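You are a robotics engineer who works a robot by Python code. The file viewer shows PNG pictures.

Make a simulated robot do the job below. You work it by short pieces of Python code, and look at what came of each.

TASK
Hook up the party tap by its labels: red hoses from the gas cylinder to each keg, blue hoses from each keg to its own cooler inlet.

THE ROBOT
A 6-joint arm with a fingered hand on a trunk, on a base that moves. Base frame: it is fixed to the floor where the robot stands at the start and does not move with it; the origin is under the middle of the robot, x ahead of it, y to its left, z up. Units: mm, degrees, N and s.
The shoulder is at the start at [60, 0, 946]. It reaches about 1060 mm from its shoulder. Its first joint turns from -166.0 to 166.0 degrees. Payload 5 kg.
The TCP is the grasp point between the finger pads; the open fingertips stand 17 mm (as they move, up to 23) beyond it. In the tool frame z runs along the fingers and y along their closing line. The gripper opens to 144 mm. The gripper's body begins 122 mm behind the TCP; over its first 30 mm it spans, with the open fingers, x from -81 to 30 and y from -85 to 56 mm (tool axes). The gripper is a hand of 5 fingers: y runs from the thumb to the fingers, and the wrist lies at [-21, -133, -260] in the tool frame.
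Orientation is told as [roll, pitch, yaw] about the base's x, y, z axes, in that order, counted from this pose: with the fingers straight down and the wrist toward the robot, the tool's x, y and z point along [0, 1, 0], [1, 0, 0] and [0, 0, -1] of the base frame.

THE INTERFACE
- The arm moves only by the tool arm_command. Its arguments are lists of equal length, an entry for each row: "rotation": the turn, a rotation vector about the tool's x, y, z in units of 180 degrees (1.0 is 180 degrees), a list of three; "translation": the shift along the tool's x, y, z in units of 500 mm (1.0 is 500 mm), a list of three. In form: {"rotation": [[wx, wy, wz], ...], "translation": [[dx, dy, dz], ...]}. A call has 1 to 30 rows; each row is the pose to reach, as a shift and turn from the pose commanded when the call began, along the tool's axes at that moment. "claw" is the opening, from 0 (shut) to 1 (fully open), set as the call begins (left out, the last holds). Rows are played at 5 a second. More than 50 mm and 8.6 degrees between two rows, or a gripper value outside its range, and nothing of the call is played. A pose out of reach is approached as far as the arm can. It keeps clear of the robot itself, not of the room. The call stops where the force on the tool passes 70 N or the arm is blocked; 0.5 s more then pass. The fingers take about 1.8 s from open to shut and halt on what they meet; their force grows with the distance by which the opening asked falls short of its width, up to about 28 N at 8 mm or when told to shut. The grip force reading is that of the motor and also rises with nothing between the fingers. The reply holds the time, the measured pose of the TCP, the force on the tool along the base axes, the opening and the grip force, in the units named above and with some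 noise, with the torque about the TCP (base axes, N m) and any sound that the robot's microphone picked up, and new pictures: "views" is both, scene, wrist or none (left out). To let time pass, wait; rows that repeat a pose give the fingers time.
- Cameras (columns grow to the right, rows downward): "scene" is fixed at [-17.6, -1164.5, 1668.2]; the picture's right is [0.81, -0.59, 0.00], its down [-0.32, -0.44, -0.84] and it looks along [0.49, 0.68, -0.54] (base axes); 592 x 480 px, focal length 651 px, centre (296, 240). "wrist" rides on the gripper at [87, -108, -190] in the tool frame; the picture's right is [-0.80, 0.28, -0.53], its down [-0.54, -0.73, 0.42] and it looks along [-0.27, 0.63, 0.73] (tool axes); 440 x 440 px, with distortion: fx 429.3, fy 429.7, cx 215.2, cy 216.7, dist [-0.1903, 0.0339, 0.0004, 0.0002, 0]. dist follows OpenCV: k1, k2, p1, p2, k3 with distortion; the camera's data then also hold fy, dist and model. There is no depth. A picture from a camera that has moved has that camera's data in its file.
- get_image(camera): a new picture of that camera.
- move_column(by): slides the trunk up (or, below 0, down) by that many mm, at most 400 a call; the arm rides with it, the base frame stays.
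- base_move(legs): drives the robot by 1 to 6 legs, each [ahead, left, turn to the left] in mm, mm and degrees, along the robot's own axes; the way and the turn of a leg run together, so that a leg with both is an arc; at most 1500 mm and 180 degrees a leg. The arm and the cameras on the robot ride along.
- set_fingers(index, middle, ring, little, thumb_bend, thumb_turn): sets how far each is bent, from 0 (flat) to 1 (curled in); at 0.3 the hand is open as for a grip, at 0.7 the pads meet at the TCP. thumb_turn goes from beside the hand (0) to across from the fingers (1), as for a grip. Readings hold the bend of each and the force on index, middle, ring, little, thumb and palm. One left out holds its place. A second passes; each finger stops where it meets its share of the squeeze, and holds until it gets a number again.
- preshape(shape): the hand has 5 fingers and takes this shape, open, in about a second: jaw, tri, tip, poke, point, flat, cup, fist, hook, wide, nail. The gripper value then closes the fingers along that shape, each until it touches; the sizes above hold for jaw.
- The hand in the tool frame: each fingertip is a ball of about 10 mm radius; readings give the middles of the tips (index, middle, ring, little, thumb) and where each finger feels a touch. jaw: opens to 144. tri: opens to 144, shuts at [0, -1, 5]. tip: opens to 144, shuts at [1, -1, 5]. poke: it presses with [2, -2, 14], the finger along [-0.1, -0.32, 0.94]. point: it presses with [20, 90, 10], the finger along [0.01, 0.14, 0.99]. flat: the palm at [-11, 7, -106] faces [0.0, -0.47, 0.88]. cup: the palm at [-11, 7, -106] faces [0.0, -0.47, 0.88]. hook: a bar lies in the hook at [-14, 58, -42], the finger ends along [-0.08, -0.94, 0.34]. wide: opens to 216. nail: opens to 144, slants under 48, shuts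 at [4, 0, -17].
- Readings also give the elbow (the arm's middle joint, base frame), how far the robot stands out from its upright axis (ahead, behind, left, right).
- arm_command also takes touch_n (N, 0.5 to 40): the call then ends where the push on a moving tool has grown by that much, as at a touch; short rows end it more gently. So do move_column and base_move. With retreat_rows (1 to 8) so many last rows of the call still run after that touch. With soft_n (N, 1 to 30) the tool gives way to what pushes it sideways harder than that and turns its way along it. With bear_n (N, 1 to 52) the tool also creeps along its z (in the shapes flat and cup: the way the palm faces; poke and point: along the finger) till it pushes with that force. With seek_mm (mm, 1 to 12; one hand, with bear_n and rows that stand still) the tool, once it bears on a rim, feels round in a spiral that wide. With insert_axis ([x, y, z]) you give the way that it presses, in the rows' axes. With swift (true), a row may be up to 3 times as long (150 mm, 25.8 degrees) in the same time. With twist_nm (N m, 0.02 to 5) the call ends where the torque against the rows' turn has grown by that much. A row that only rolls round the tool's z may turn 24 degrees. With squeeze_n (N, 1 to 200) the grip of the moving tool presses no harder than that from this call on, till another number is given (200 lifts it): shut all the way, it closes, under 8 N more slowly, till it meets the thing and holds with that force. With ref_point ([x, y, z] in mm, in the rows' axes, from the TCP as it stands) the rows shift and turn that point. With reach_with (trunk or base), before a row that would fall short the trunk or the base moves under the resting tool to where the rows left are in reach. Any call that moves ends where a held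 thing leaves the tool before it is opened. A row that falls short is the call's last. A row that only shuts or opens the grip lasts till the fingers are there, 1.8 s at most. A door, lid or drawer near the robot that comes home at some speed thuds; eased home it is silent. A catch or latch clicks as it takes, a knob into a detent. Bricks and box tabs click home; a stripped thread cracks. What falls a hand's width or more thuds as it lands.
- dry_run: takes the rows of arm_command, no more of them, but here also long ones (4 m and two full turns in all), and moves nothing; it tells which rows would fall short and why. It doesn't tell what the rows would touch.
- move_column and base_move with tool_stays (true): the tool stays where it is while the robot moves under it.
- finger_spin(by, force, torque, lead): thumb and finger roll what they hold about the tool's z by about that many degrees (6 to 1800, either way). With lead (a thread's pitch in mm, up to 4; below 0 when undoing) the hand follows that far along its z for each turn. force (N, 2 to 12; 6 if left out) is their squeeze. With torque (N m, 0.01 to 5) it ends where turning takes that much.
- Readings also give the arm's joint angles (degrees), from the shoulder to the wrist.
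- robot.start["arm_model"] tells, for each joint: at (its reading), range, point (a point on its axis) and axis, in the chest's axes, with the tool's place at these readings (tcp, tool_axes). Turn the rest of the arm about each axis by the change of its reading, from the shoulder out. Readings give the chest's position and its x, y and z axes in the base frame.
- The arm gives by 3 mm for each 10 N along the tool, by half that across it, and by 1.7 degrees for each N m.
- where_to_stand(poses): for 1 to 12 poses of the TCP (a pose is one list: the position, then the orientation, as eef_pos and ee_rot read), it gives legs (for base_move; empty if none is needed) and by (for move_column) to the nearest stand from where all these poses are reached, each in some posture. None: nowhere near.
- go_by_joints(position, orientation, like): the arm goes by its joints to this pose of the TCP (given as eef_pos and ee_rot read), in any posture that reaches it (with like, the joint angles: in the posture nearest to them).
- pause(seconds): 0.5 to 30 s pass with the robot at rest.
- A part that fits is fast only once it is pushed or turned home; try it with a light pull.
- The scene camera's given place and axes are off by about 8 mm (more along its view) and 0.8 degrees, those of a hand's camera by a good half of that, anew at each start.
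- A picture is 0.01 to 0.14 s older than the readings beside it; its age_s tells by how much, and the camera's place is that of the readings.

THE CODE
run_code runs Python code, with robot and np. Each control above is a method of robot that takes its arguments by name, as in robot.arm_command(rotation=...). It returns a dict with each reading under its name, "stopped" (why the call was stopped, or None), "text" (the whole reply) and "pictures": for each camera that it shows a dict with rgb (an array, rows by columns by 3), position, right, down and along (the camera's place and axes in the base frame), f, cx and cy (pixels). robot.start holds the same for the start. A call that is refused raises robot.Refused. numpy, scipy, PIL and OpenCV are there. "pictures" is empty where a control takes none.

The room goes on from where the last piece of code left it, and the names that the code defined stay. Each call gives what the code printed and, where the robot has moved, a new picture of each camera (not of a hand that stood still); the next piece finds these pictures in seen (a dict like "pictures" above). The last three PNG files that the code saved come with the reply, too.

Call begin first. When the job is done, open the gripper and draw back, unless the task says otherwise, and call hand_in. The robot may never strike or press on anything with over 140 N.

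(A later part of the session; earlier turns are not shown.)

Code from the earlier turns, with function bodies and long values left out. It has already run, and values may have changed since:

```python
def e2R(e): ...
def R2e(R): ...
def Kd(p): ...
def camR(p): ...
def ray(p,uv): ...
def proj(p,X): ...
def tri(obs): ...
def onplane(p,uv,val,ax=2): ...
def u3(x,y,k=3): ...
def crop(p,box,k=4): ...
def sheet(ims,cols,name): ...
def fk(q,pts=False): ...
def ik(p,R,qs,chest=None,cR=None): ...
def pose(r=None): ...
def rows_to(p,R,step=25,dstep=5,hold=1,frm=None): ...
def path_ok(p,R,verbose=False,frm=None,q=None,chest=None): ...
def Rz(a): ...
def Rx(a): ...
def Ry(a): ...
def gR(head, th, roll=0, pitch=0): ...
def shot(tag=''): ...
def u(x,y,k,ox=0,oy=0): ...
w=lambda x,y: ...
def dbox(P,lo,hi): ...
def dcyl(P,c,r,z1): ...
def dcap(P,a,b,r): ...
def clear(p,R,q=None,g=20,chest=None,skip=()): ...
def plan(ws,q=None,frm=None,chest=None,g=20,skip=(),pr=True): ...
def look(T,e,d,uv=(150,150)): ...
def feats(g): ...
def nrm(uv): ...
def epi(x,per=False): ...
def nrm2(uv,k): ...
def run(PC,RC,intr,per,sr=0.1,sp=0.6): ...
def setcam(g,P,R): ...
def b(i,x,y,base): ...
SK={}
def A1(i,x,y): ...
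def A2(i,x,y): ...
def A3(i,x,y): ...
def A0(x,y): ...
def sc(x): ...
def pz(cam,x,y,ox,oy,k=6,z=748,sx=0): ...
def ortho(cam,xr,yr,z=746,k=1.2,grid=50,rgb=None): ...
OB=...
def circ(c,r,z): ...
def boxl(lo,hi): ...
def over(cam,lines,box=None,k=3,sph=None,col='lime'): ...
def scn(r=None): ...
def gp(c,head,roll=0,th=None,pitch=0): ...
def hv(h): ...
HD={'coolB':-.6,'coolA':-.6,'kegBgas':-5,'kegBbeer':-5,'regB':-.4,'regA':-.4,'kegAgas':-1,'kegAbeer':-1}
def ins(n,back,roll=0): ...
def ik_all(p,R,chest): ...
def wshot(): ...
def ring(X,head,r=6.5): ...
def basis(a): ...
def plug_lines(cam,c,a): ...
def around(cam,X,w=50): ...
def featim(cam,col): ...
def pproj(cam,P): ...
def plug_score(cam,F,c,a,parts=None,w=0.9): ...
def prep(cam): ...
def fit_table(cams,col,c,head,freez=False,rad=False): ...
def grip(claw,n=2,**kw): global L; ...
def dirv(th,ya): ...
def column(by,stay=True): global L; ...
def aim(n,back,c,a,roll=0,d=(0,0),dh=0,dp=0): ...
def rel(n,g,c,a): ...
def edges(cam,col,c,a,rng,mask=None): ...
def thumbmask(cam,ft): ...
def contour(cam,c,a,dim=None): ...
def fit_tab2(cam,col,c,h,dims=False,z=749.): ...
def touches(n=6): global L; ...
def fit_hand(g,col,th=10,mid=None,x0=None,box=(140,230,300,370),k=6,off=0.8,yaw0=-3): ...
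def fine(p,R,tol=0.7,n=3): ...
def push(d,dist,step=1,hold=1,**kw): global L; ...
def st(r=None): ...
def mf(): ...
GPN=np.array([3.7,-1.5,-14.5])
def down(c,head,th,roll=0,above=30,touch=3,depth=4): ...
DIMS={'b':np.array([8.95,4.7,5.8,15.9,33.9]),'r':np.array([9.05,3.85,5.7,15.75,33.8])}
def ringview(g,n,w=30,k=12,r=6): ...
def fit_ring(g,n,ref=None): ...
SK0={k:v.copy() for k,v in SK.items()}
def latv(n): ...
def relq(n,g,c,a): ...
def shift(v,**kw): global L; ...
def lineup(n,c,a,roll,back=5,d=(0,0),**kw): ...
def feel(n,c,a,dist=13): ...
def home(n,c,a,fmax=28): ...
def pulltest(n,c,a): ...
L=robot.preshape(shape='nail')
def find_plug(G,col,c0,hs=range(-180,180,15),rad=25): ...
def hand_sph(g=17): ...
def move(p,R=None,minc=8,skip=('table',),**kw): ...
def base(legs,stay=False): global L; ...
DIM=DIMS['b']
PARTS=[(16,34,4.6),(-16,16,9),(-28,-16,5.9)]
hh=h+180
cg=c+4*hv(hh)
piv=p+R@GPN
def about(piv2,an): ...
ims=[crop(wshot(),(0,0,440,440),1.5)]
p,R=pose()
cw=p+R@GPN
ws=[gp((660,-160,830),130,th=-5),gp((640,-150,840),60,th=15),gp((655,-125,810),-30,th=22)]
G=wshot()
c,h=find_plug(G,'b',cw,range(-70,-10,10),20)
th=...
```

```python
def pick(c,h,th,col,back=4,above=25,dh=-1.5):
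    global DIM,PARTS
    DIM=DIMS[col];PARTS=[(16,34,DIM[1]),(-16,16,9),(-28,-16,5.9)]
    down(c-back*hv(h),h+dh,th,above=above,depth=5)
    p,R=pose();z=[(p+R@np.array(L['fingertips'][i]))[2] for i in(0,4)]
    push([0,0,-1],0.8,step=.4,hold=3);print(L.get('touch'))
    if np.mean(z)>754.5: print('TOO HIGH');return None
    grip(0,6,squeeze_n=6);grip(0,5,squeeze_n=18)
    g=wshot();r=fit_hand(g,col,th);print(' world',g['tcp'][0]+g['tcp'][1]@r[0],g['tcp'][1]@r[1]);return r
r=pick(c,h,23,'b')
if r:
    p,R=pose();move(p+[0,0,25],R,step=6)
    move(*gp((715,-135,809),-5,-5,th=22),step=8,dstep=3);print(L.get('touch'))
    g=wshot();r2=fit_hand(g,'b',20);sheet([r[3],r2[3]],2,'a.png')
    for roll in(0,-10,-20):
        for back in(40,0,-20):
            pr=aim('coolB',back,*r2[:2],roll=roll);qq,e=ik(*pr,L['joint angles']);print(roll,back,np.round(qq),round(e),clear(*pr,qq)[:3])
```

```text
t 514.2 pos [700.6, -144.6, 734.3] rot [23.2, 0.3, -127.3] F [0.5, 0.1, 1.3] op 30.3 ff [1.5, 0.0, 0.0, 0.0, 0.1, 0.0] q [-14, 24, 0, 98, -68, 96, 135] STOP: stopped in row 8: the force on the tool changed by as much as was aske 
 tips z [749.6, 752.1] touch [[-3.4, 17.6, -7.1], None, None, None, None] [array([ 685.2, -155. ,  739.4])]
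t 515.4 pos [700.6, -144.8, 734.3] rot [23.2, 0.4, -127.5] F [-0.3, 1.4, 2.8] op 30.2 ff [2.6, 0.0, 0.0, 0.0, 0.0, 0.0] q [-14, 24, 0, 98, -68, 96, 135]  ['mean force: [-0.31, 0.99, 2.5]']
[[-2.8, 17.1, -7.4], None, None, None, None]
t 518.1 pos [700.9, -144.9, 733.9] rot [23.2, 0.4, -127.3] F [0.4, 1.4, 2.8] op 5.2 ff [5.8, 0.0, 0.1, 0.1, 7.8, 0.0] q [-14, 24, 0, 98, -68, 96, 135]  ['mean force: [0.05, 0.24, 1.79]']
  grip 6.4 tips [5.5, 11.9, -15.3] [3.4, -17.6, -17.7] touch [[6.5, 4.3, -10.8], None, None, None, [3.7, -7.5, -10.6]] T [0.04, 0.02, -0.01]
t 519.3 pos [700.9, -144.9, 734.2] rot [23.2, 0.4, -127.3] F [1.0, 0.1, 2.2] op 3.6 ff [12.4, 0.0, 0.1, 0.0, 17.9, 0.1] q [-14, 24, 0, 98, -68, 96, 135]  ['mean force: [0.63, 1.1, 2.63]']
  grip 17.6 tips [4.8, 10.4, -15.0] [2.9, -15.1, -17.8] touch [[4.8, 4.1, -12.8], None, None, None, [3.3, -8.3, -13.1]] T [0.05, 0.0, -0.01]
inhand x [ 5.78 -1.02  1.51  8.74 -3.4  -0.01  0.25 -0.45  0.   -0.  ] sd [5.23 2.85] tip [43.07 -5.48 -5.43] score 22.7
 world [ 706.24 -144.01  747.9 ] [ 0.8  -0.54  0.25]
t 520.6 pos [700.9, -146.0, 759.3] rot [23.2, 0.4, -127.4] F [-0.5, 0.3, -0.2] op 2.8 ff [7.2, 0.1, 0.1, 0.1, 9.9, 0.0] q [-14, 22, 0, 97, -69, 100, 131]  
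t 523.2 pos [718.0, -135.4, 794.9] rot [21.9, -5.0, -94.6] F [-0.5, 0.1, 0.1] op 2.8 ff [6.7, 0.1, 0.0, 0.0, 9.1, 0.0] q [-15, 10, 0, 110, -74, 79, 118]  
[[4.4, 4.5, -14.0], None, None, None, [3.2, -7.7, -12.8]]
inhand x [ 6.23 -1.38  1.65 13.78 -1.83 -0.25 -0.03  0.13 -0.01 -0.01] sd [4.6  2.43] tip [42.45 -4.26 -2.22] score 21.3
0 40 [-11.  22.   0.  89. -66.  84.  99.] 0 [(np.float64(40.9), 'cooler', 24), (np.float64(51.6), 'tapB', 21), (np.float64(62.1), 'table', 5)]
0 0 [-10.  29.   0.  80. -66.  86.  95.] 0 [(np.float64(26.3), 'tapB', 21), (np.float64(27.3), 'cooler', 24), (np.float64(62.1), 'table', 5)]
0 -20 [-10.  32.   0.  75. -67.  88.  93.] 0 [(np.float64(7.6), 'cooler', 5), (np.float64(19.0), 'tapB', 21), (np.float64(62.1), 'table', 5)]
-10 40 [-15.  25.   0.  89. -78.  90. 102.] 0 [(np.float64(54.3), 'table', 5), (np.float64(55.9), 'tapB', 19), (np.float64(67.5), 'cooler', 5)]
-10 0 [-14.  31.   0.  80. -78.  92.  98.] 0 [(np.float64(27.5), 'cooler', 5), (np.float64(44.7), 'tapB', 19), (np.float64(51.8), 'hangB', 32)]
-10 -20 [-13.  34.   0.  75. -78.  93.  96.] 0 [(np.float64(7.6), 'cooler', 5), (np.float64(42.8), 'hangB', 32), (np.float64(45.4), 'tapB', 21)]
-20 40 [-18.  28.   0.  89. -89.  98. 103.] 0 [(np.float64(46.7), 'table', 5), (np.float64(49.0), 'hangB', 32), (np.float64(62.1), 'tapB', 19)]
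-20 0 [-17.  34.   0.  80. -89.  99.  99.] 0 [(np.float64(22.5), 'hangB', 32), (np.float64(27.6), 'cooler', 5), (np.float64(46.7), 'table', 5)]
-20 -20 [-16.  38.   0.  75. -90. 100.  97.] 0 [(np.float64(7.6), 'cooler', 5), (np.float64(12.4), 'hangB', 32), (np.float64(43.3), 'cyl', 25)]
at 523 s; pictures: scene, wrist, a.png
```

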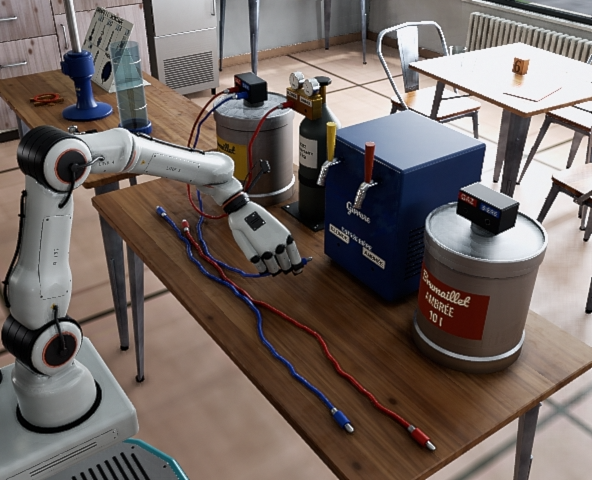

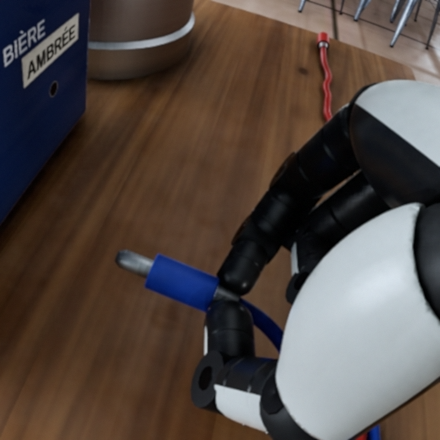

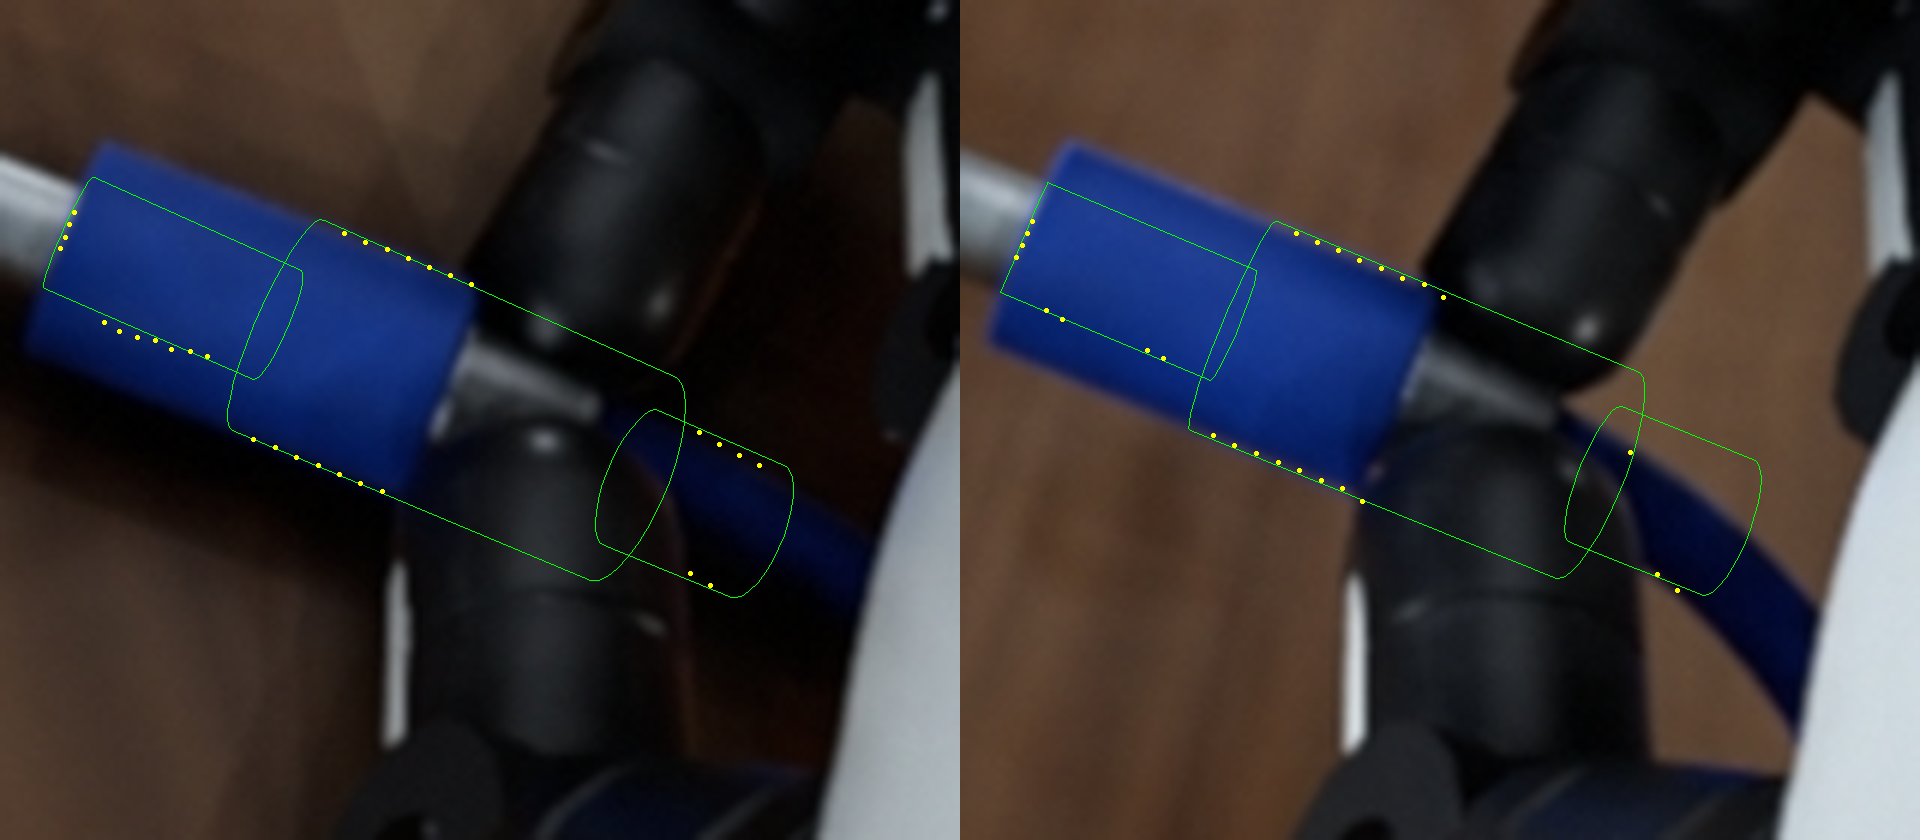

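```python
BOX=(100,215,290,355)
r2=fit_hand(g,'b',20,x0=[23,-1,1.5,21,-2],box=BOX,k=5)
grip(0,4,squeeze_n=200)
r2=fit_hand(wshot(),'b',20,x0=r2[2],box=BOX,k=5)
ims=[];RS=[];n='coolB'
for back,roll,dp in((65,-8,-3),(40,-8,0),(22,-8,0)):
    move(*aim(n,back,*r2[:2],roll=roll,dp=dp),step=8,dstep=3)
    g=wshot();r2=fit_hand(g,'b',x0=r2[2],box=BOX,k=5);rel(n,g,*r2[:2]);RS.append(r2)
    if proj(g,SK[n])[0]>5: X,im=fit_ring(g,n);ims.append(im)
sheet(ims,3,'a.png');r2[3].save('b.png')
```

```text
inhand x [24.08 -1.65  1.74 18.55  1.62 -0.19 -0.54 -0.31 -0.01  0.05] sd [1.37 0.76] tip [58.29 -1.61  6.72] score 66.0
t 524.1 pos [717.9, -135.5, 794.8] rot [21.9, -5.0, -94.7] F [-0.4, -0.1, -0.1] op 2.8 ff [8.6, 0.1, 0.1, 0.0, 10.0, 0.0] q [-15, 10, 0, 110, -74, 79, 118]  ['mean force: [-0.1, 0.13, -0.39]']
  grip 12.3 tips [5.2, 11.0, -15.1] [2.4, -16.6, -18.3] touch [[5.7, 3.1, -13.1], None, None, None, [2.6, -8.3, -12.9]] T [0.0, -0.01, -0.04]
inhand x [23.79 -0.57  1.57 17.83  1.45 -0.19 -0.56 -0.19 -0.02 -0.07] sd [1.34 0.75] tip [58.67 -1.71  6.18] score 65.1
t 525.3 pos [743.4, -128.5, 793.8] rot [20.5, -8.0, -89.8] F [1.4, -0.3, -0.6] op 2.4 ff [8.7, 0.0, 0.0, 0.0, 10.1, 0.0] q [-16, 14, 0, 106, -77, 78, 115]  
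inhand x [23.67 -1.09  1.74 18.36  1.46 -0.19 -0.51 -0.47  0.03 -0.01] sd [1.38 0.77] tip [58.32 -1.43  7.02] score 61.3
 tip depth -65.4 left -0.3 up -2.3 | axis left -0.3 up 2.4 deg
t 526.5 pos [769.7, -131.0, 797.1] rot [17.8, -8.2, -89.2] F [0.4, 0.2, 0.0] op 2.4 ff [9.3, 0.0, 0.0, 0.0, 10.7, 0.0] q [-14, 18, 0, 99, -76, 81, 109]  
inhand x [23.64 -0.68  1.42 17.92  0.93 -0.27 -0.3  -0.68 -0.05  0.12] sd [1.42 0.79] tip [58.4  -1.74  6.68] score 58.9
 tip depth -38.8 left -1.0 up -0.6 | axis left 0.5 up 0.1 deg
 ring offset left/up [1.69 0.3 ] score -6.0
t 527.5 pos [787.0, -128.4, 799.3] rot [18.1, -7.8, -89.3] F [0.3, -0.3, 0.1] op 2.4 ff [9.3, 0.1, 0.0, 0.0, 10.7, 0.0] q [-14, 20, 0, 96, -76, 81, 108]  
inhand x [24.08 -0.94  1.82 18.21  0.33 -0.32 -0.06 -0.75 -0.08 -0.01] sd [1.49 0.83] tip [58.56 -2.46  6.28] score 57.6
 tip depth -22.7 left 1.7 up 1.7 | axis left 0.9 up -0.0 deg
 ring offset left/up [ 0.   -1.66] score -3.85
at 528 s; pictures: scene, wrist, a.png, b.png
```

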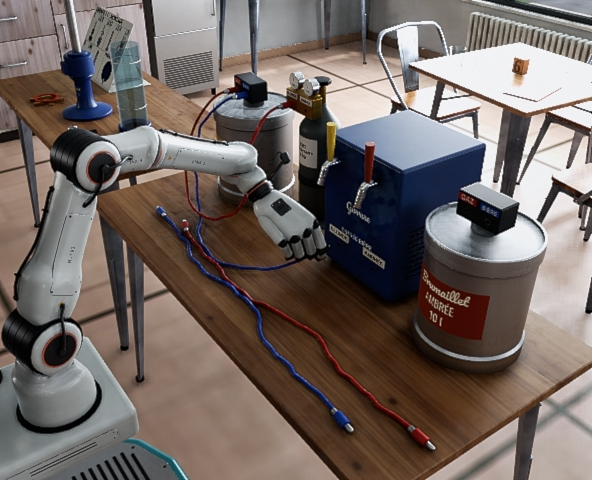

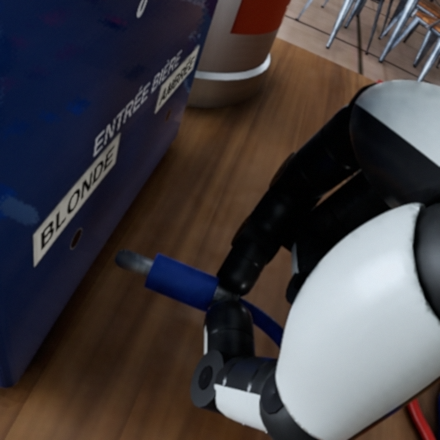

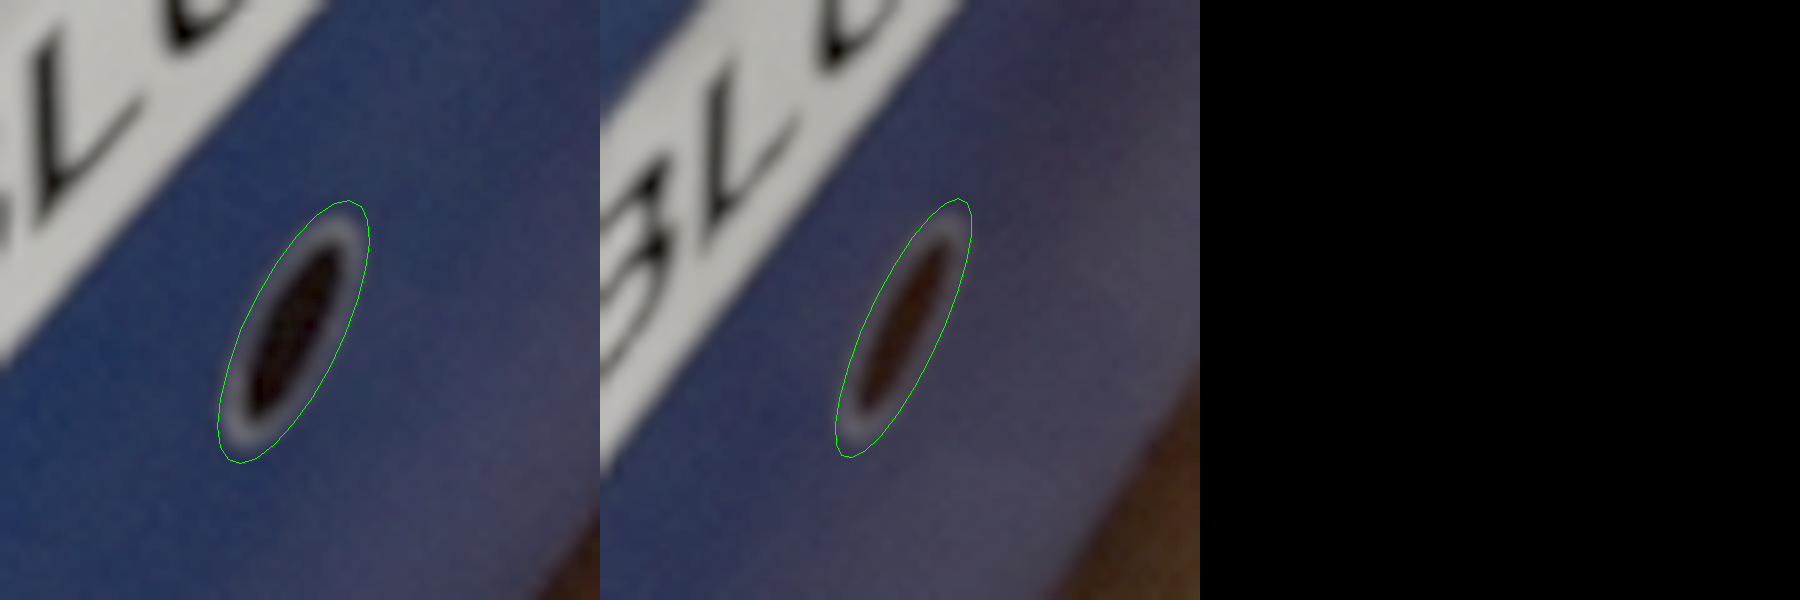

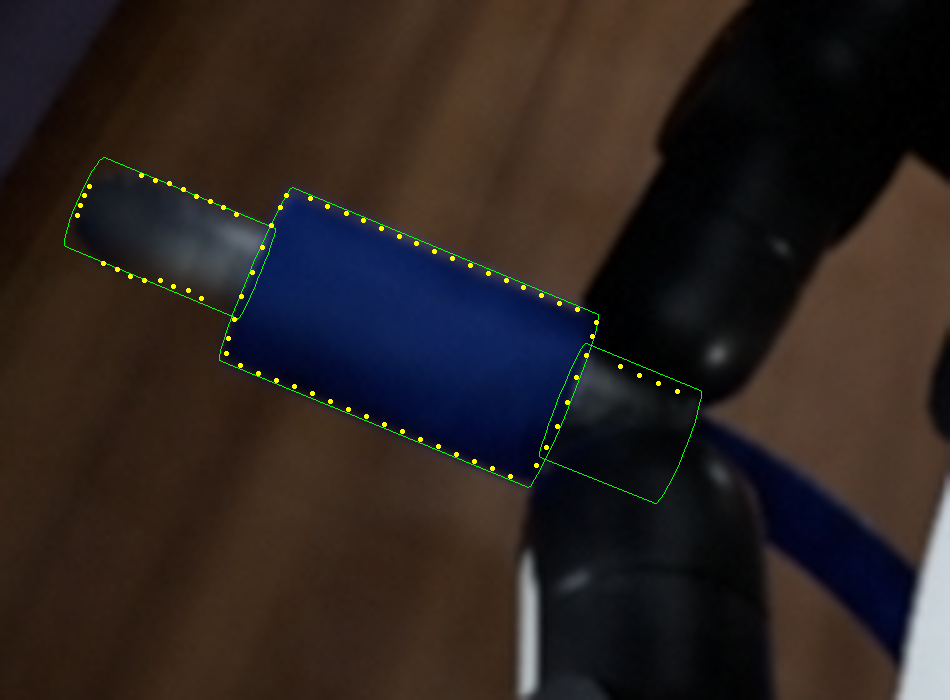

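```python
SK[n]=SK0[n]+latv(n)*.9+[0,0,-.7]
a=dirv(18.2,0.9);c=np.array([58.45,-1.9,6.65])-34*a
g=lineup(n,c,a,-8)
r=fit_hand(g,'b',x0=r2[2])
g2,e=feel(n,c,a)
sheet([over(g,[ring(SK[n],0)],(80,210,270,350),5),over(g2,[ring(SK[n],0)],(80,210,270,350),5)],2,'a.png')
```

```text
tip depth -5.2 left -0.0 up -0.3 | axis left -0.1 up 0.1 deg
inhand x [23.82 -1.26  2.15 17.   -0.64 -0.3  -0.02 -0.56 -0.03 -0.08] sd [1.66 0.93] tip [58.81 -3.    5.46] score 55.3
t 534.4 pos [814.0, -128.8, 796.0] rot [18.1, -7.8, -89.9] F [-0.6, -1.4, -0.5] op 1.9 ff [26.4, 0.0, 0.1, 0.1, 19.5, 0.0] q [-14, 25, 0, 89, -76, 82, 106] STOP: stopped in row 17: the force on the tool changed by as much as was ask 
 tip depth 4.8 left -0.9 up -0.3 | axis left -0.3 up 0.1 deg
   [[7.6, 4.7, -11.6], None, None, None, [2.7, -6.8, -15.3]]
at 534 s; pictures: scene, wrist, a.png
```

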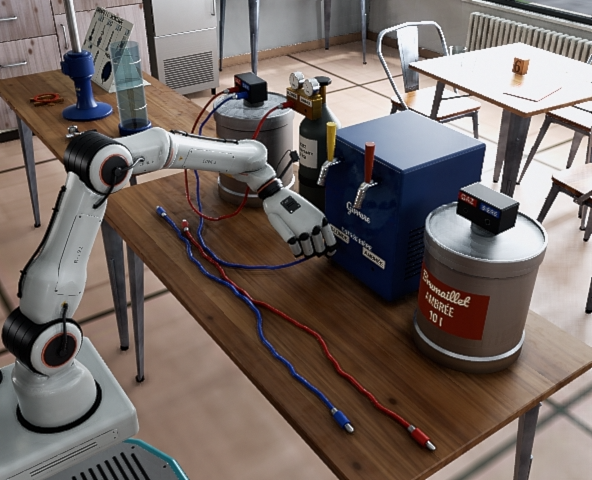

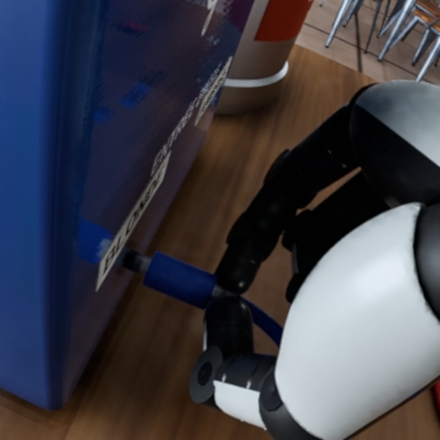

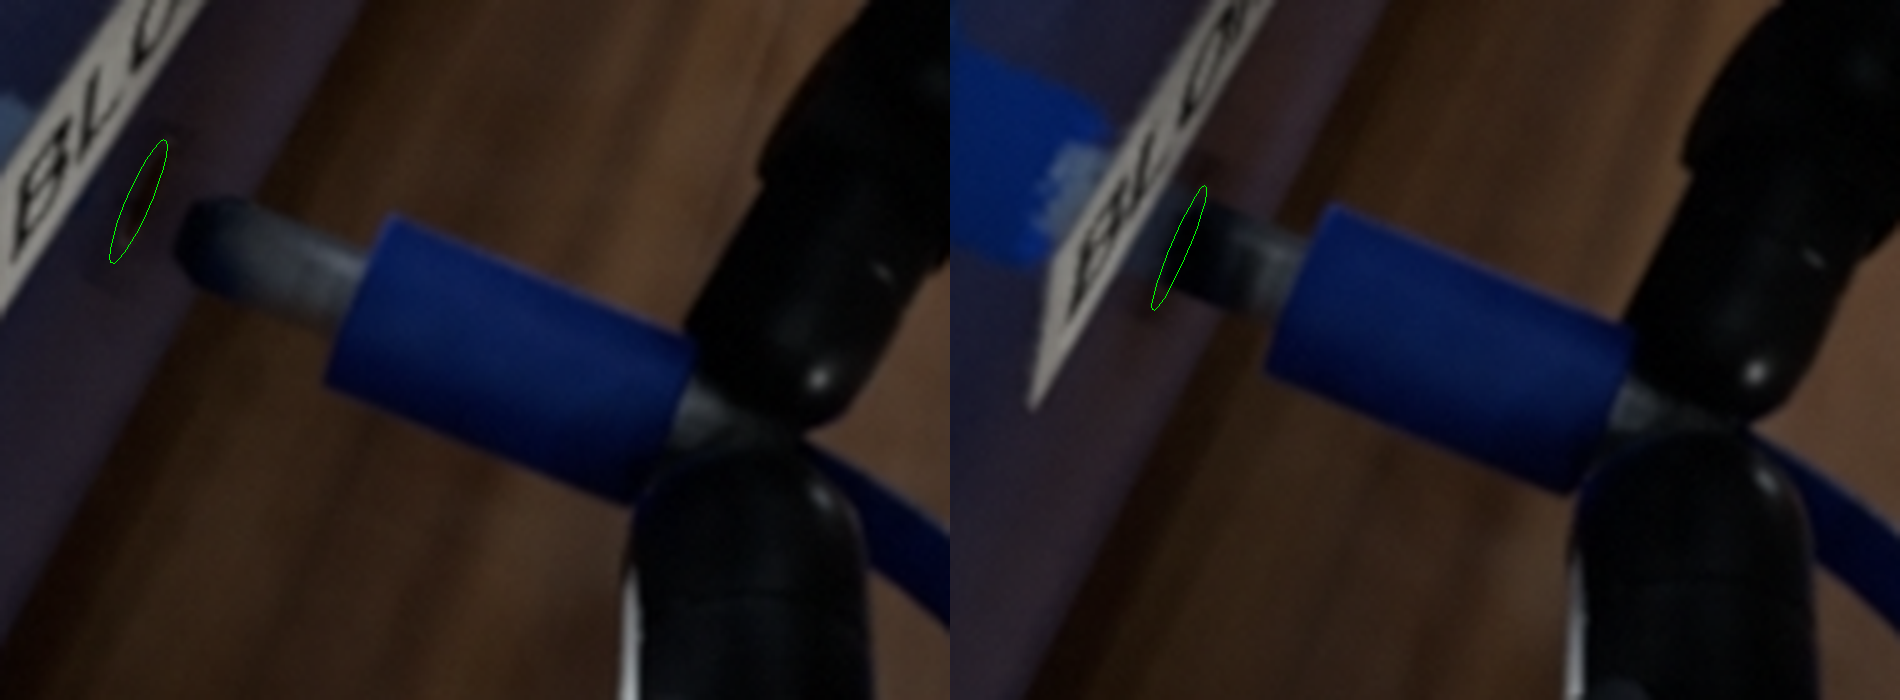

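```python
def home(n,c,a,fmax=28):
    ax=hv(HD[n]);snap=False
    for i in range(14):
        push(ax,2.2,step=.75,hold=3,touch_n=12);f=mf();e=relq(n,wshot(),c,a)
        print('   rel',e)
        if snap: return True
        if 'snap' in L['text'] or 'click' in L['text']: snap=True
        if f@ax<-fmax or min(L['finger forces'][0],L['finger forces'][4])<2 or e[0]>26 or np.linalg.norm(f-ax*(f@ax))>9: break
    return snap
ok=home(n,c,a);print('snap',ok)
g=wshot();im=over(g,[ring(SK[n],0)],(110,210,300,350),5);im.save('b.png')
if ok:
    print(pulltest(n,c,a))
    grip(0.2,4)
    p,R=pose();move(p+[-22,3,28],R,step=8,touch_n=8,minc=0)
    p,R=pose();move(p+[-60,0,0],Ry(-5)@R,step=15)
    g=wshot();cc=SK[n]-16*hv(HD[n])
    over(g,plug_lines(g,cc,hv(HD[n])),around(g,cc,75),6).save('a.png')
```

```text
t 535.7 pos [814.1, -126.9, 795.1] rot [18.1, -7.7, -90.0] F [-5.2, -1.8, -1.0] op 1.8 ff [29.5, 0.0, 0.0, 0.0, 19.2, 0.0] q [-14, 25, 0, 89, -76, 83, 106]  ['mean force: [-5.02, -2.29, -0.7]']
   rel [ 4.86  0.83 -1.71]
t 537.1 pos [817.4, -129.9, 796.9] rot [18.1, -7.7, -89.9] F [-3.8, -1.9, 0.1] op 1.8 ff [28.6, 0.0, 0.0, 0.0, 19.3, 0.1] q [-13, 25, 0, 89, -76, 83, 105]  ['mean force: [-4.09, -2.21, -0.53]']
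   rel [ 8.1  -1.22 -0.13]
t 538.5 pos [817.8, -129.4, 797.9] rot [18.1, -7.7, -90.0] F [-4.2, -1.3, -0.5] op 1.6 ff [28.9, 0.0, 0.0, 0.1, 19.3, 0.0] q [-13, 26, 0, 88, -76, 83, 105]  ['mean force: [-4.1, -1.92, -1.13]']
   rel [ 9.12 -0.58  0.82]
t 539.9 pos [820.1, -128.5, 797.4] rot [18.1, -7.6, -90.0] F [-6.6, -1.6, -0.6] op 1.6 ff [30.6, 0.0, 0.0, 0.0, 19.3, 0.0] q [-13, 26, 0, 88, -76, 83, 105]  ['mean force: [-6.68, -2.32, -0.98]']
   rel [11.13  0.48  0.35]
t 541.3 pos [820.9, -128.8, 796.7] rot [18.1, -7.7, -90.2] F [-10.9, -2.4, -1.1] op 1.5 ff [33.7, 0.1, 0.0, 0.1, 19.4, 0.0] q [-13, 26, 0, 87, -76, 83, 105]  ['mean force: [-10.67, -2.18, -1.27]']
   rel [11.84 -0.82 -0.19]
t 542.7 pos [821.7, -128.8, 795.6] rot [18.1, -7.7, -90.2] F [-14.1, -2.0, -1.5] op 1.6 ff [35.7, 0.0, 0.0, 0.1, 19.7, 0.0] q [-13, 26, 0, 87, -76, 83, 105]  ['mean force: [-14.19, -2.23, -1.2]']
   rel [13.01 -0.53 -1.85]
t 544.1 pos [824.0, -128.9, 796.7] rot [18.1, -7.7, -90.2] F [-12.1, -2.7, -0.9] op 1.5 ff [34.4, 0.0, 0.1, 0.0, 19.4, 0.0] q [-13, 27, 0, 87, -76, 83, 105]  ['mean force: [-11.99, -2.03, -1.32]', 'heard: snap']
   rel [15.29 -0.92 -0.76]
t 545.5 pos [826.2, -128.5, 797.3] rot [18.1, -7.7, -90.3] F [-14.1, -2.2, -0.9] op 1.6 ff [36.0, 0.0, 0.0, 0.0, 20.0, 0.1] q [-13, 27, 0, 86, -76, 83, 104]  ['mean force: [-13.98, -1.97, -0.37]']
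   rel [16.82 -0.83 -0.15]
snap True
t 547.0 pos [826.1, -128.6, 797.5] rot [18.1, -7.7, -90.2] F [-10.2, -0.6, -0.9] op 1.6 ff [33.2, 0.0, 0.1, 0.0, 20.2, 0.0] q [-13, 27, 0, 86, -76, 83, 104]  ['mean force: [-10.42, -0.97, -1.23]']
t 548.5 pos [825.9, -128.5, 797.7] rot [18.1, -7.8, -90.1] F [-1.7, -0.9, -0.2] op 1.5 ff [27.3, 0.0, 0.1, 0.0, 20.2, 0.0] q [-13, 27, 0, 87, -76, 83, 105]  ['mean force: [-2.16, -1.59, 0.02]']
t 549.6 pos [825.7, -128.4, 797.8] rot [18.1, -7.8, -90.0] F [4.3, -1.5, -0.3] op 1.5 ff [25.0, 0.0, 0.0, 0.0, 19.3, 0.0] q [-13, 27, 0, 87, -76, 83, 105]  ['mean force: [4.23, -2.1, -0.41]']
 tip depth 16.2 left 0.2 up 0.2 | axis left -0.3 up 0.1 deg
t 550.7 pos [825.7, -128.2, 797.8] rot [18.1, -7.8, -90.1] F [1.1, -2.6, -0.4] op 1.5 ff [27.5, 0.0, 0.0, 0.0, 19.1, 0.0] q [-13, 27, 0, 86, -76, 83, 104]  ['mean force: [1.04, -2.9, -0.47]']
(np.float64(4.251758813060233), array([16.21,  0.24,  0.19]))
t 552.5 pos [825.9, -127.4, 797.0] rot [18.1, -7.8, -89.7] F [-0.3, -0.5, 0.0] op 29.7 ff [0.1, 0.0, 0.0, 0.0, 0.1, 0.0] q [-13, 27, 0, 87, -76, 83, 105]  ['mean force: [0.33, -0.76, 0.07]']
  grip 0.1 tips [3.5, 25.4, -16.3] [3.3, -26.1, -16.8] touch None T [-0.03, 0.0, 0.0]
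t 554.4 pos [803.6, -124.3, 824.8] rot [18.1, -7.8, -89.7] F [0.8, 0.3, 0.4] op 29.7 ff [0.0, 0.0, 0.0, 0.1, 0.0, 0.0] q [-14, 22, 0, 89, -76, 85, 103]  
t 555.8 pos [743.6, -125.3, 825.7] rot [23.3, -8.1, -90.5] F [0.0, -0.4, 0.9] op 29.7 ff [0.0, 0.1, 0.0, 0.1, 0.0, 0.0] q [-16, 11, 0, 106, -78, 80, 115]
at 556 s; pictures: scene, wrist, b.png, a.png
```

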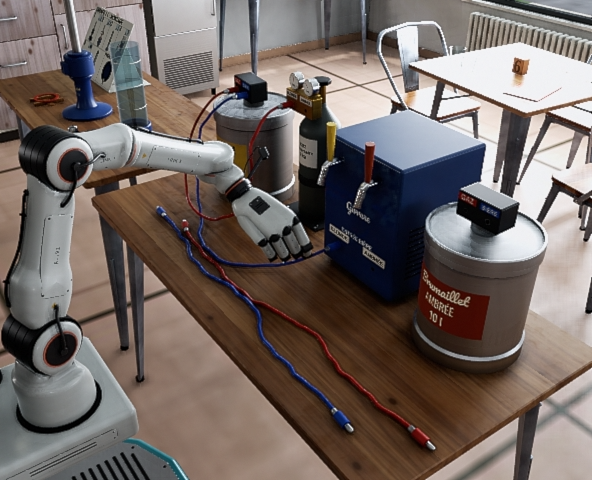

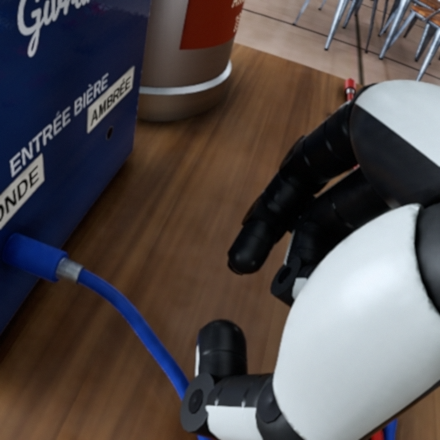

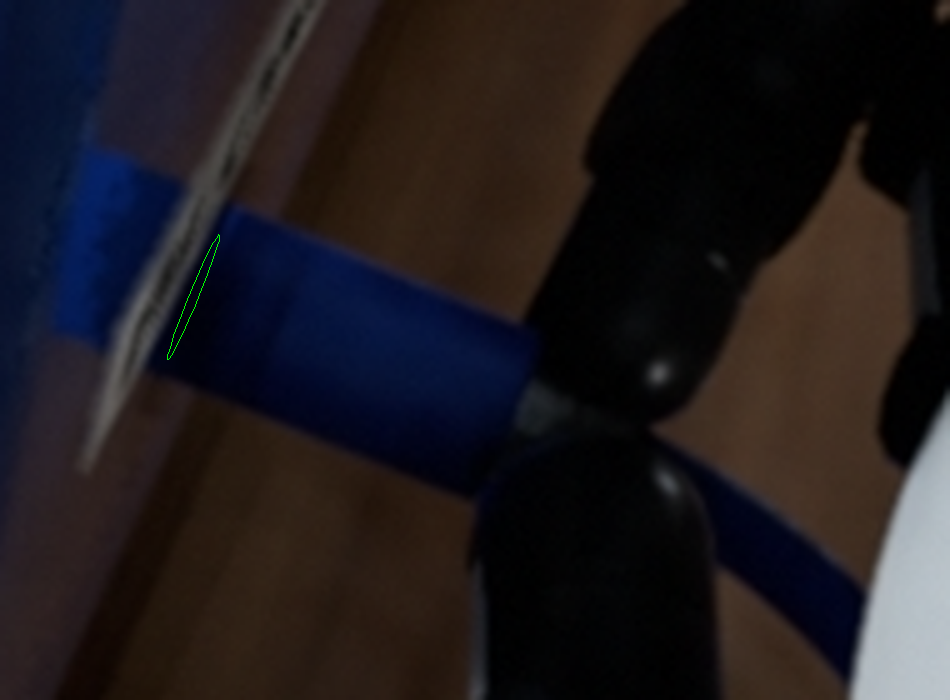

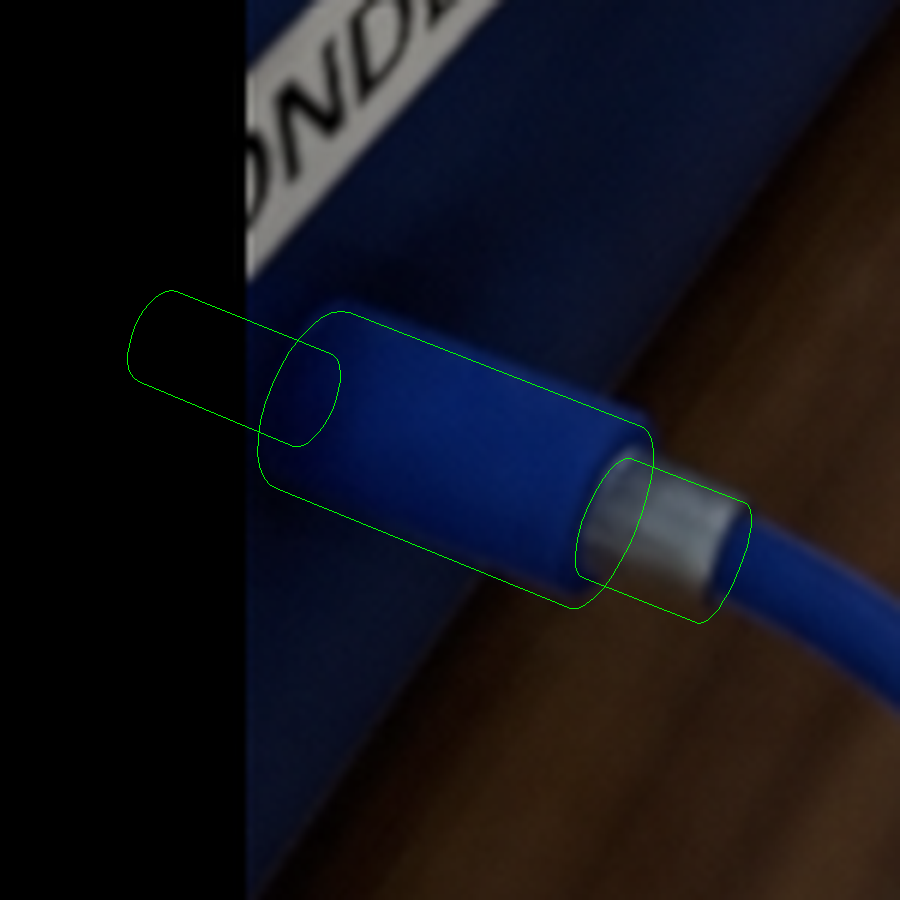

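```python
OB['plugCB']=lambda P:np.minimum(dcap(P,SK['coolB'],SK['coolB']-[32,0,0],9),dcap(P,SK['coolB']-[32,0,0],(770,-115,790),6))
for w_ in [gp((640,-150,900),30,th=15),gp((600,-100,1000),85,th=10)]: move(*w_,step=30,dstep=6)
move(*gp((600,20,950),95,th=10))
g=wshot();S=scn();ortho(S,(400,1050),(-820,620),k=1.3).save('b.png');crop(g,(0,0,440,440),2.5).save('a.png')
for th in(15,20,24):
    a_=dirv(th,0);c_=np.array([4,-2.5,-13.])+23.5*a_
    for roll in(20,10,0,-15,-25,-35):
        out=[]
        for back in(25,0,-20):
            pr=aim('coolA',back,c_,a_,roll=roll);qq,e=ik(*pr,[-10,25,0,89,-76,82,106],np.array([93,-250,850.]));out.append(clear(*pr,qq,12,(93,-250,850))[0])
        print(th,roll,[(float(o[0]),o[1],o[2]) for o in out])
```

```text
t 558.3 pos [640.8, -151.8, 884.7] rot [15.1, -0.1, -60.2] F [0.1, 0.4, 0.0] op 29.4 ff [0.0, 0.0, 0.1, 0.0, 0.0, 0.0] q [-3, -16, 0, 121, -51, 59, 70]  
t 560.9 pos [601.2, -100.6, 983.9] rot [10.1, 0.3, -4.8] F [0.1, -0.7, 0.6] op 29.4 ff [0.0, 0.1, 0.0, 0.0, 0.1, 0.0] q [11, -22, 0, 110, -4, 65, -24]  
t 562.7 pos [600.9, 20.7, 937.7] rot [9.7, -0.1, 5.0] F [-0.4, 0.3, 0.1] op 29.4 ff [0.1, 0.0, 0.0, 0.1, 0.0, 0.0] q [-8, -21, 0, 116, -6, 55, -12]  
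15 20 [(10.4, 'tapA', 24), (0.9, 'cooler', 25), (-19.1, 'cooler', 25)]
15 10 [(17.1, 'tapB', 25), (0.5, 'cooler', 25), (-19.5, 'cooler', 25)]
15 0 [(-19.6, 'tapB', 25), (-8.3, 'tapB', 25), (-19.9, 'cooler', 25)]
15 -15 [(15.8, 'tapB', 26), (-0.4, 'cooler', 25), (-20.4, 'cooler', 25)]
15 -25 [(24.4, 'cooler', 25), (-0.4, 'cooler', 25), (-16.8, 'cooler', 25)]
15 -35 [(30.6, 'cooler', 25), (7.3, 'cooler', 24), (-8.9, 'cooler', 24)]
20 20 [(14.9, 'tapA', 24), (8.8, 'tapA', 24), (-0.6, 'cooler', 25)]
20 10 [(23.4, 'tapB', 25), (16.6, 'tapB', 25), (-1.1, 'cooler', 25)]
20 0 [(-13.5, 'tapB', 25), (-17.4, 'tapB', 25), (-10.4, 'tapB', 25)]
20 -15 [(12.2, 'tapB', 24), (13.0, 'tapB', 26), (-2.0, 'cooler', 25)]
20 -25 [(42.9, 'cooler', 25), (18.0, 'cooler', 25), (-1.8, 'cooler', 25)]
20 -35 [(38.6, 'table', 5), (24.3, 'cooler', 24), (5.0, 'cooler', 24)]
24 20 [(22.1, 'tapA', 24), (10.9, 'tapA', 24), (8.1, 'tapA', 24)]
24 10 [(30.2, 'tapB', 25), (19.7, 'tapB', 25), (13.8, 'cooler', 25)]
24 0 [(-2.0, 'tapB', 25), (-19.0, 'tapB', 25), (-14.5, 'tapB', 25)]
24 -15 [(15.1, 'tapB', 24), (12.8, 'tapB', 24), (12.6, 'tapB', 26)]
24 -25 [(44.3, 'table', 5), (32.8, 'cooler', 25), (12.9, 'cooler', 25)]
24 -35 [(38.5, 'table', 5), (37.9, 'cooler', 24), (18.3, 'cooler', 24)]
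at 563 s; pictures: scene, wrist, b.png, a.png
```

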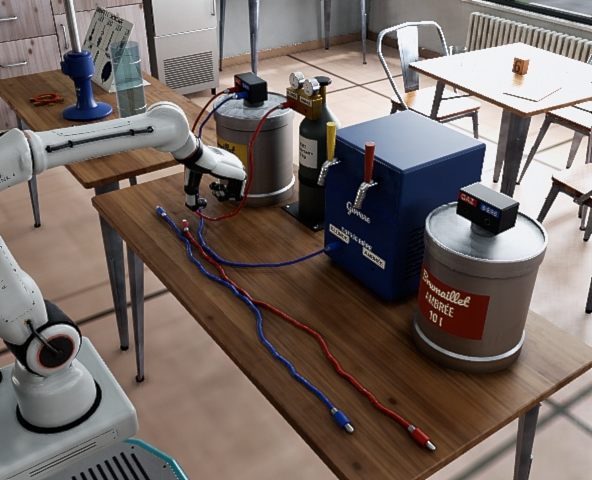

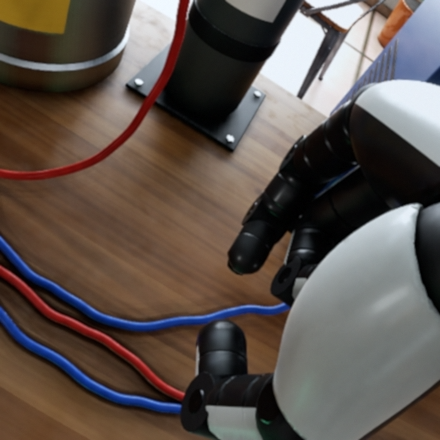

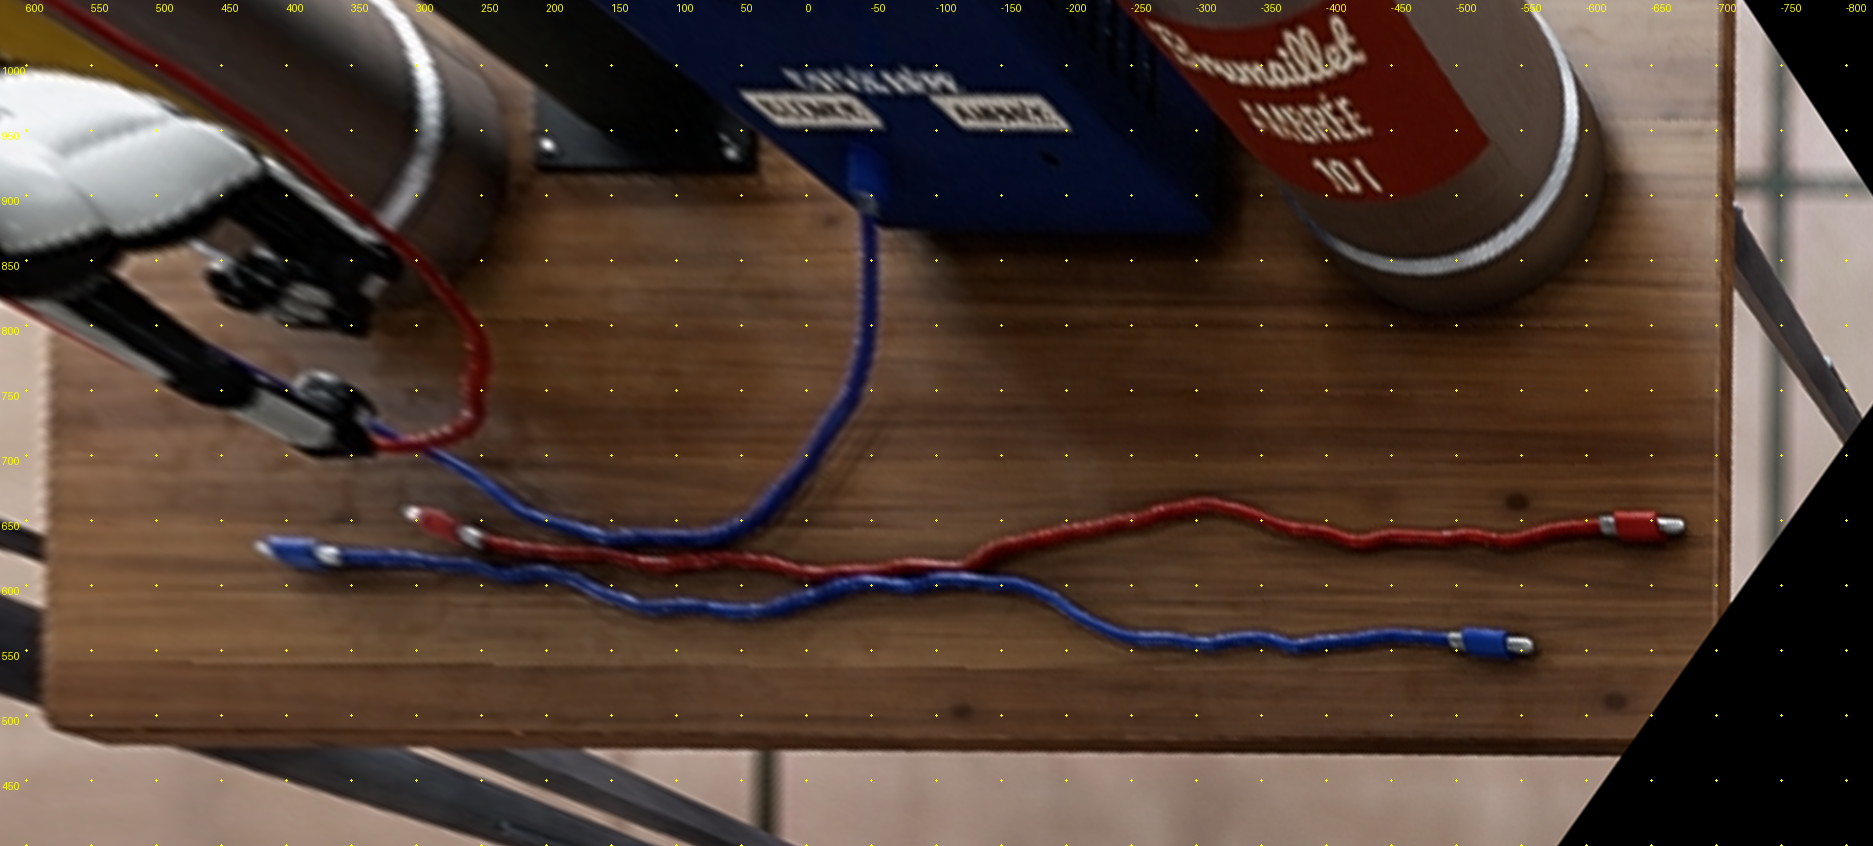

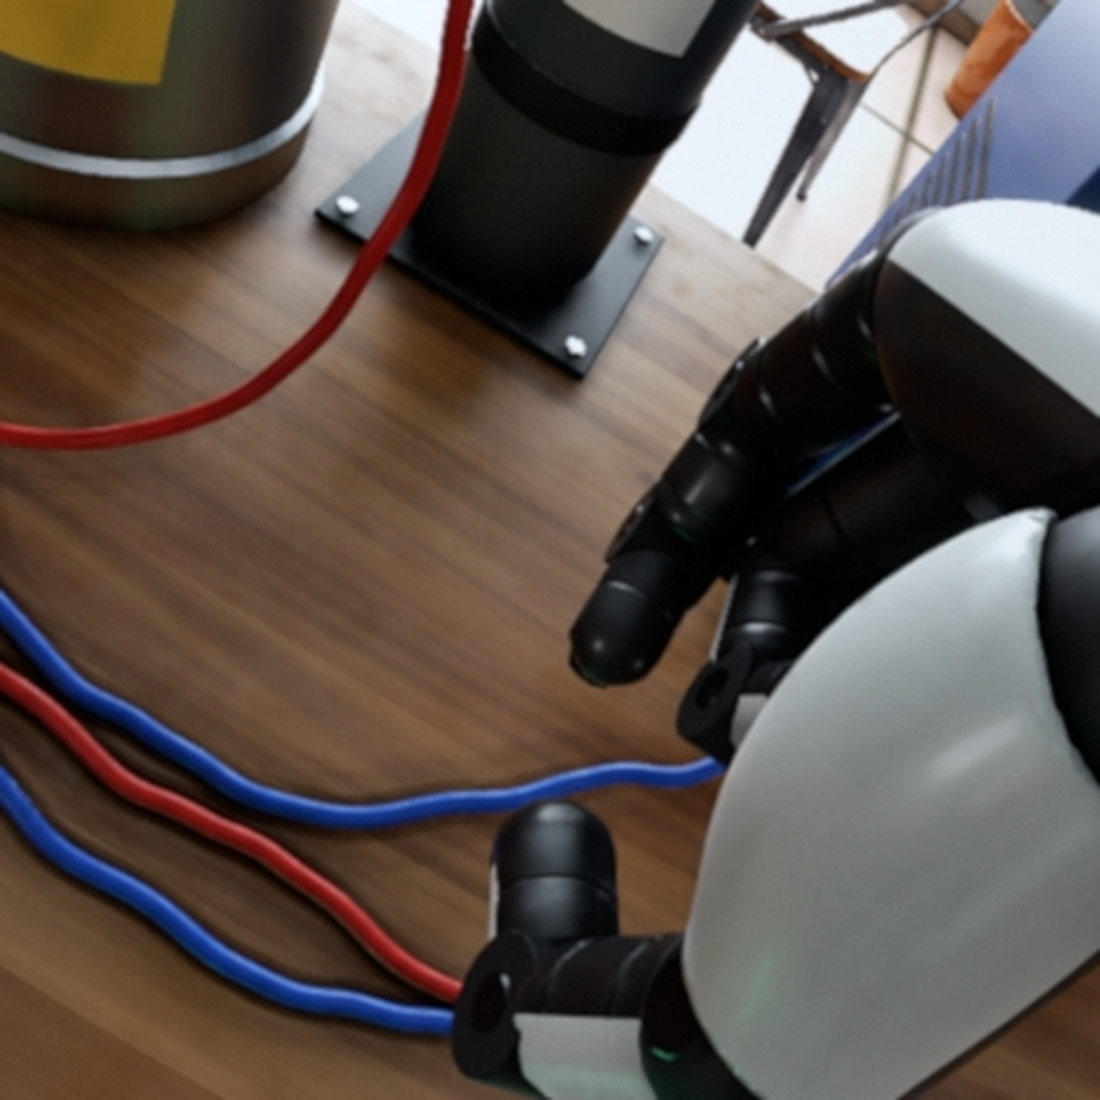

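```python
print('chair legs',onplane(G,(330,83),0),onplane(G,(414,74),0))
OB['hangB']=lambda P:np.minimum.reduce([dcap(P,(790,385,1030),(690,340,860),20),dcap(P,(790,330,1030),(700,270,770),15),dcap(P,(825,162,1040),(720,200,850),20),dcap(P,(690,340,860),(690,260,810),25),dcap(P,(720,200,850),(690,260,810),25)])
a_=dirv(15,-2);c_=np.array([8,-2.5,-13.])
GP=GPN
for ch in [(93,-250,850),(93,-350,850),(93,-450,850),(20,-350,850),(93,-350,950)]:
    print(ch)
    for nme,pr,ch2 in [('R1',gp((553,-522,749),-90,0,22),ch),('R2',gp((540,-640,749),-100,0,22),ch),('beer',aim('kegAbeer',-20,c_,a_),(ch[0],ch[1],1080)),('gas',aim('kegAgas',-20,c_,a_,-18),(ch[0],ch[1],1080))]:
        print('  ',nme,[np.round(q).tolist() for q in ik_all(*pr,ch2) if q[5]>0])
print(clear(*gp((553,-522,749),-90,0,22))[:3])
```

```text
chair legs [ -359.41 -1461.91     0.  ] [ -954.46 -1603.51     0.  ]
(93, -250, 850)
   R1 [[16.0, 25.0, 0.0, 97.0, -63.0, 111.0, 143.0]]
   R2 [[29.0, 34.0, 0.0, 83.0, -68.0, 116.0, 136.0]]
   beer [[12.0, 37.0, 0.0, 65.0, -60.0, 74.0, 79.0]]
   gas [[2.0, 37.0, 0.0, 73.0, -84.0, 81.0, 95.0]]
(93, -350, 850)
   R1 [[6.0, 23.0, 0.0, 101.0, -59.0, 115.0, 149.0]]
   R2 [[20.0, 28.0, 0.0, 93.0, -63.0, 116.0, 144.0]]
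   beer [[3.0, 35.0, 0.0, 69.0, -63.0, 79.0, 86.0]]
   gas [[-7.0, 38.0, 0.0, 72.0, -86.0, 90.0, 96.0]]
(93, -450, 850)
   R1 [[-5.0, 22.0, 0.0, 101.0, -55.0, 119.0, 156.0]]
   R2 [[11.0, 24.0, 0.0, 99.0, -58.0, 118.0, 152.0]]
   beer [[-6.0, 35.0, 0.0, 68.0, -66.0, 87.0, 90.0]]
   gas [[-16.0, 42.0, 0.0, 66.0, -88.0, 101.0, 93.0]]
(20, -350, 850)
   R1 [[5.0, 33.0, 0.0, 85.0, -64.0, 123.0, 143.0]]
   R2 [[18.0, 39.0, 0.0, 76.0, -68.0, 127.0, 137.0]]
   beer [[3.0, 52.0, 0.0, 40.0, -65.0, 91.0, 74.0]]
   gas [[-7.0, 54.0, 0.0, 45.0, -87.0, 97.0, 83.0]]
(93, -350, 950)
   R1 [[6.0, 32.0, 0.0, 104.0, -52.0, 99.0, 161.0]]
   R2 [[20.0, 36.0, 0.0, 96.0, -56.0, 102.0, 155.0]]
   beer [[3.0, 35.0, 0.0, 69.0, -63.0, 79.0, 86.0]]
   gas [[-7.0, 38.0, 0.0, 72.0, -86.0, 90.0, 96.0]]
[(np.float64(-0.9), 'table', 5), (np.float64(77.5), 'kegA', 23), (np.float64(129.1), 'tapA', 23)]
at 563 s; pictures: none, as the robot has not moved
```

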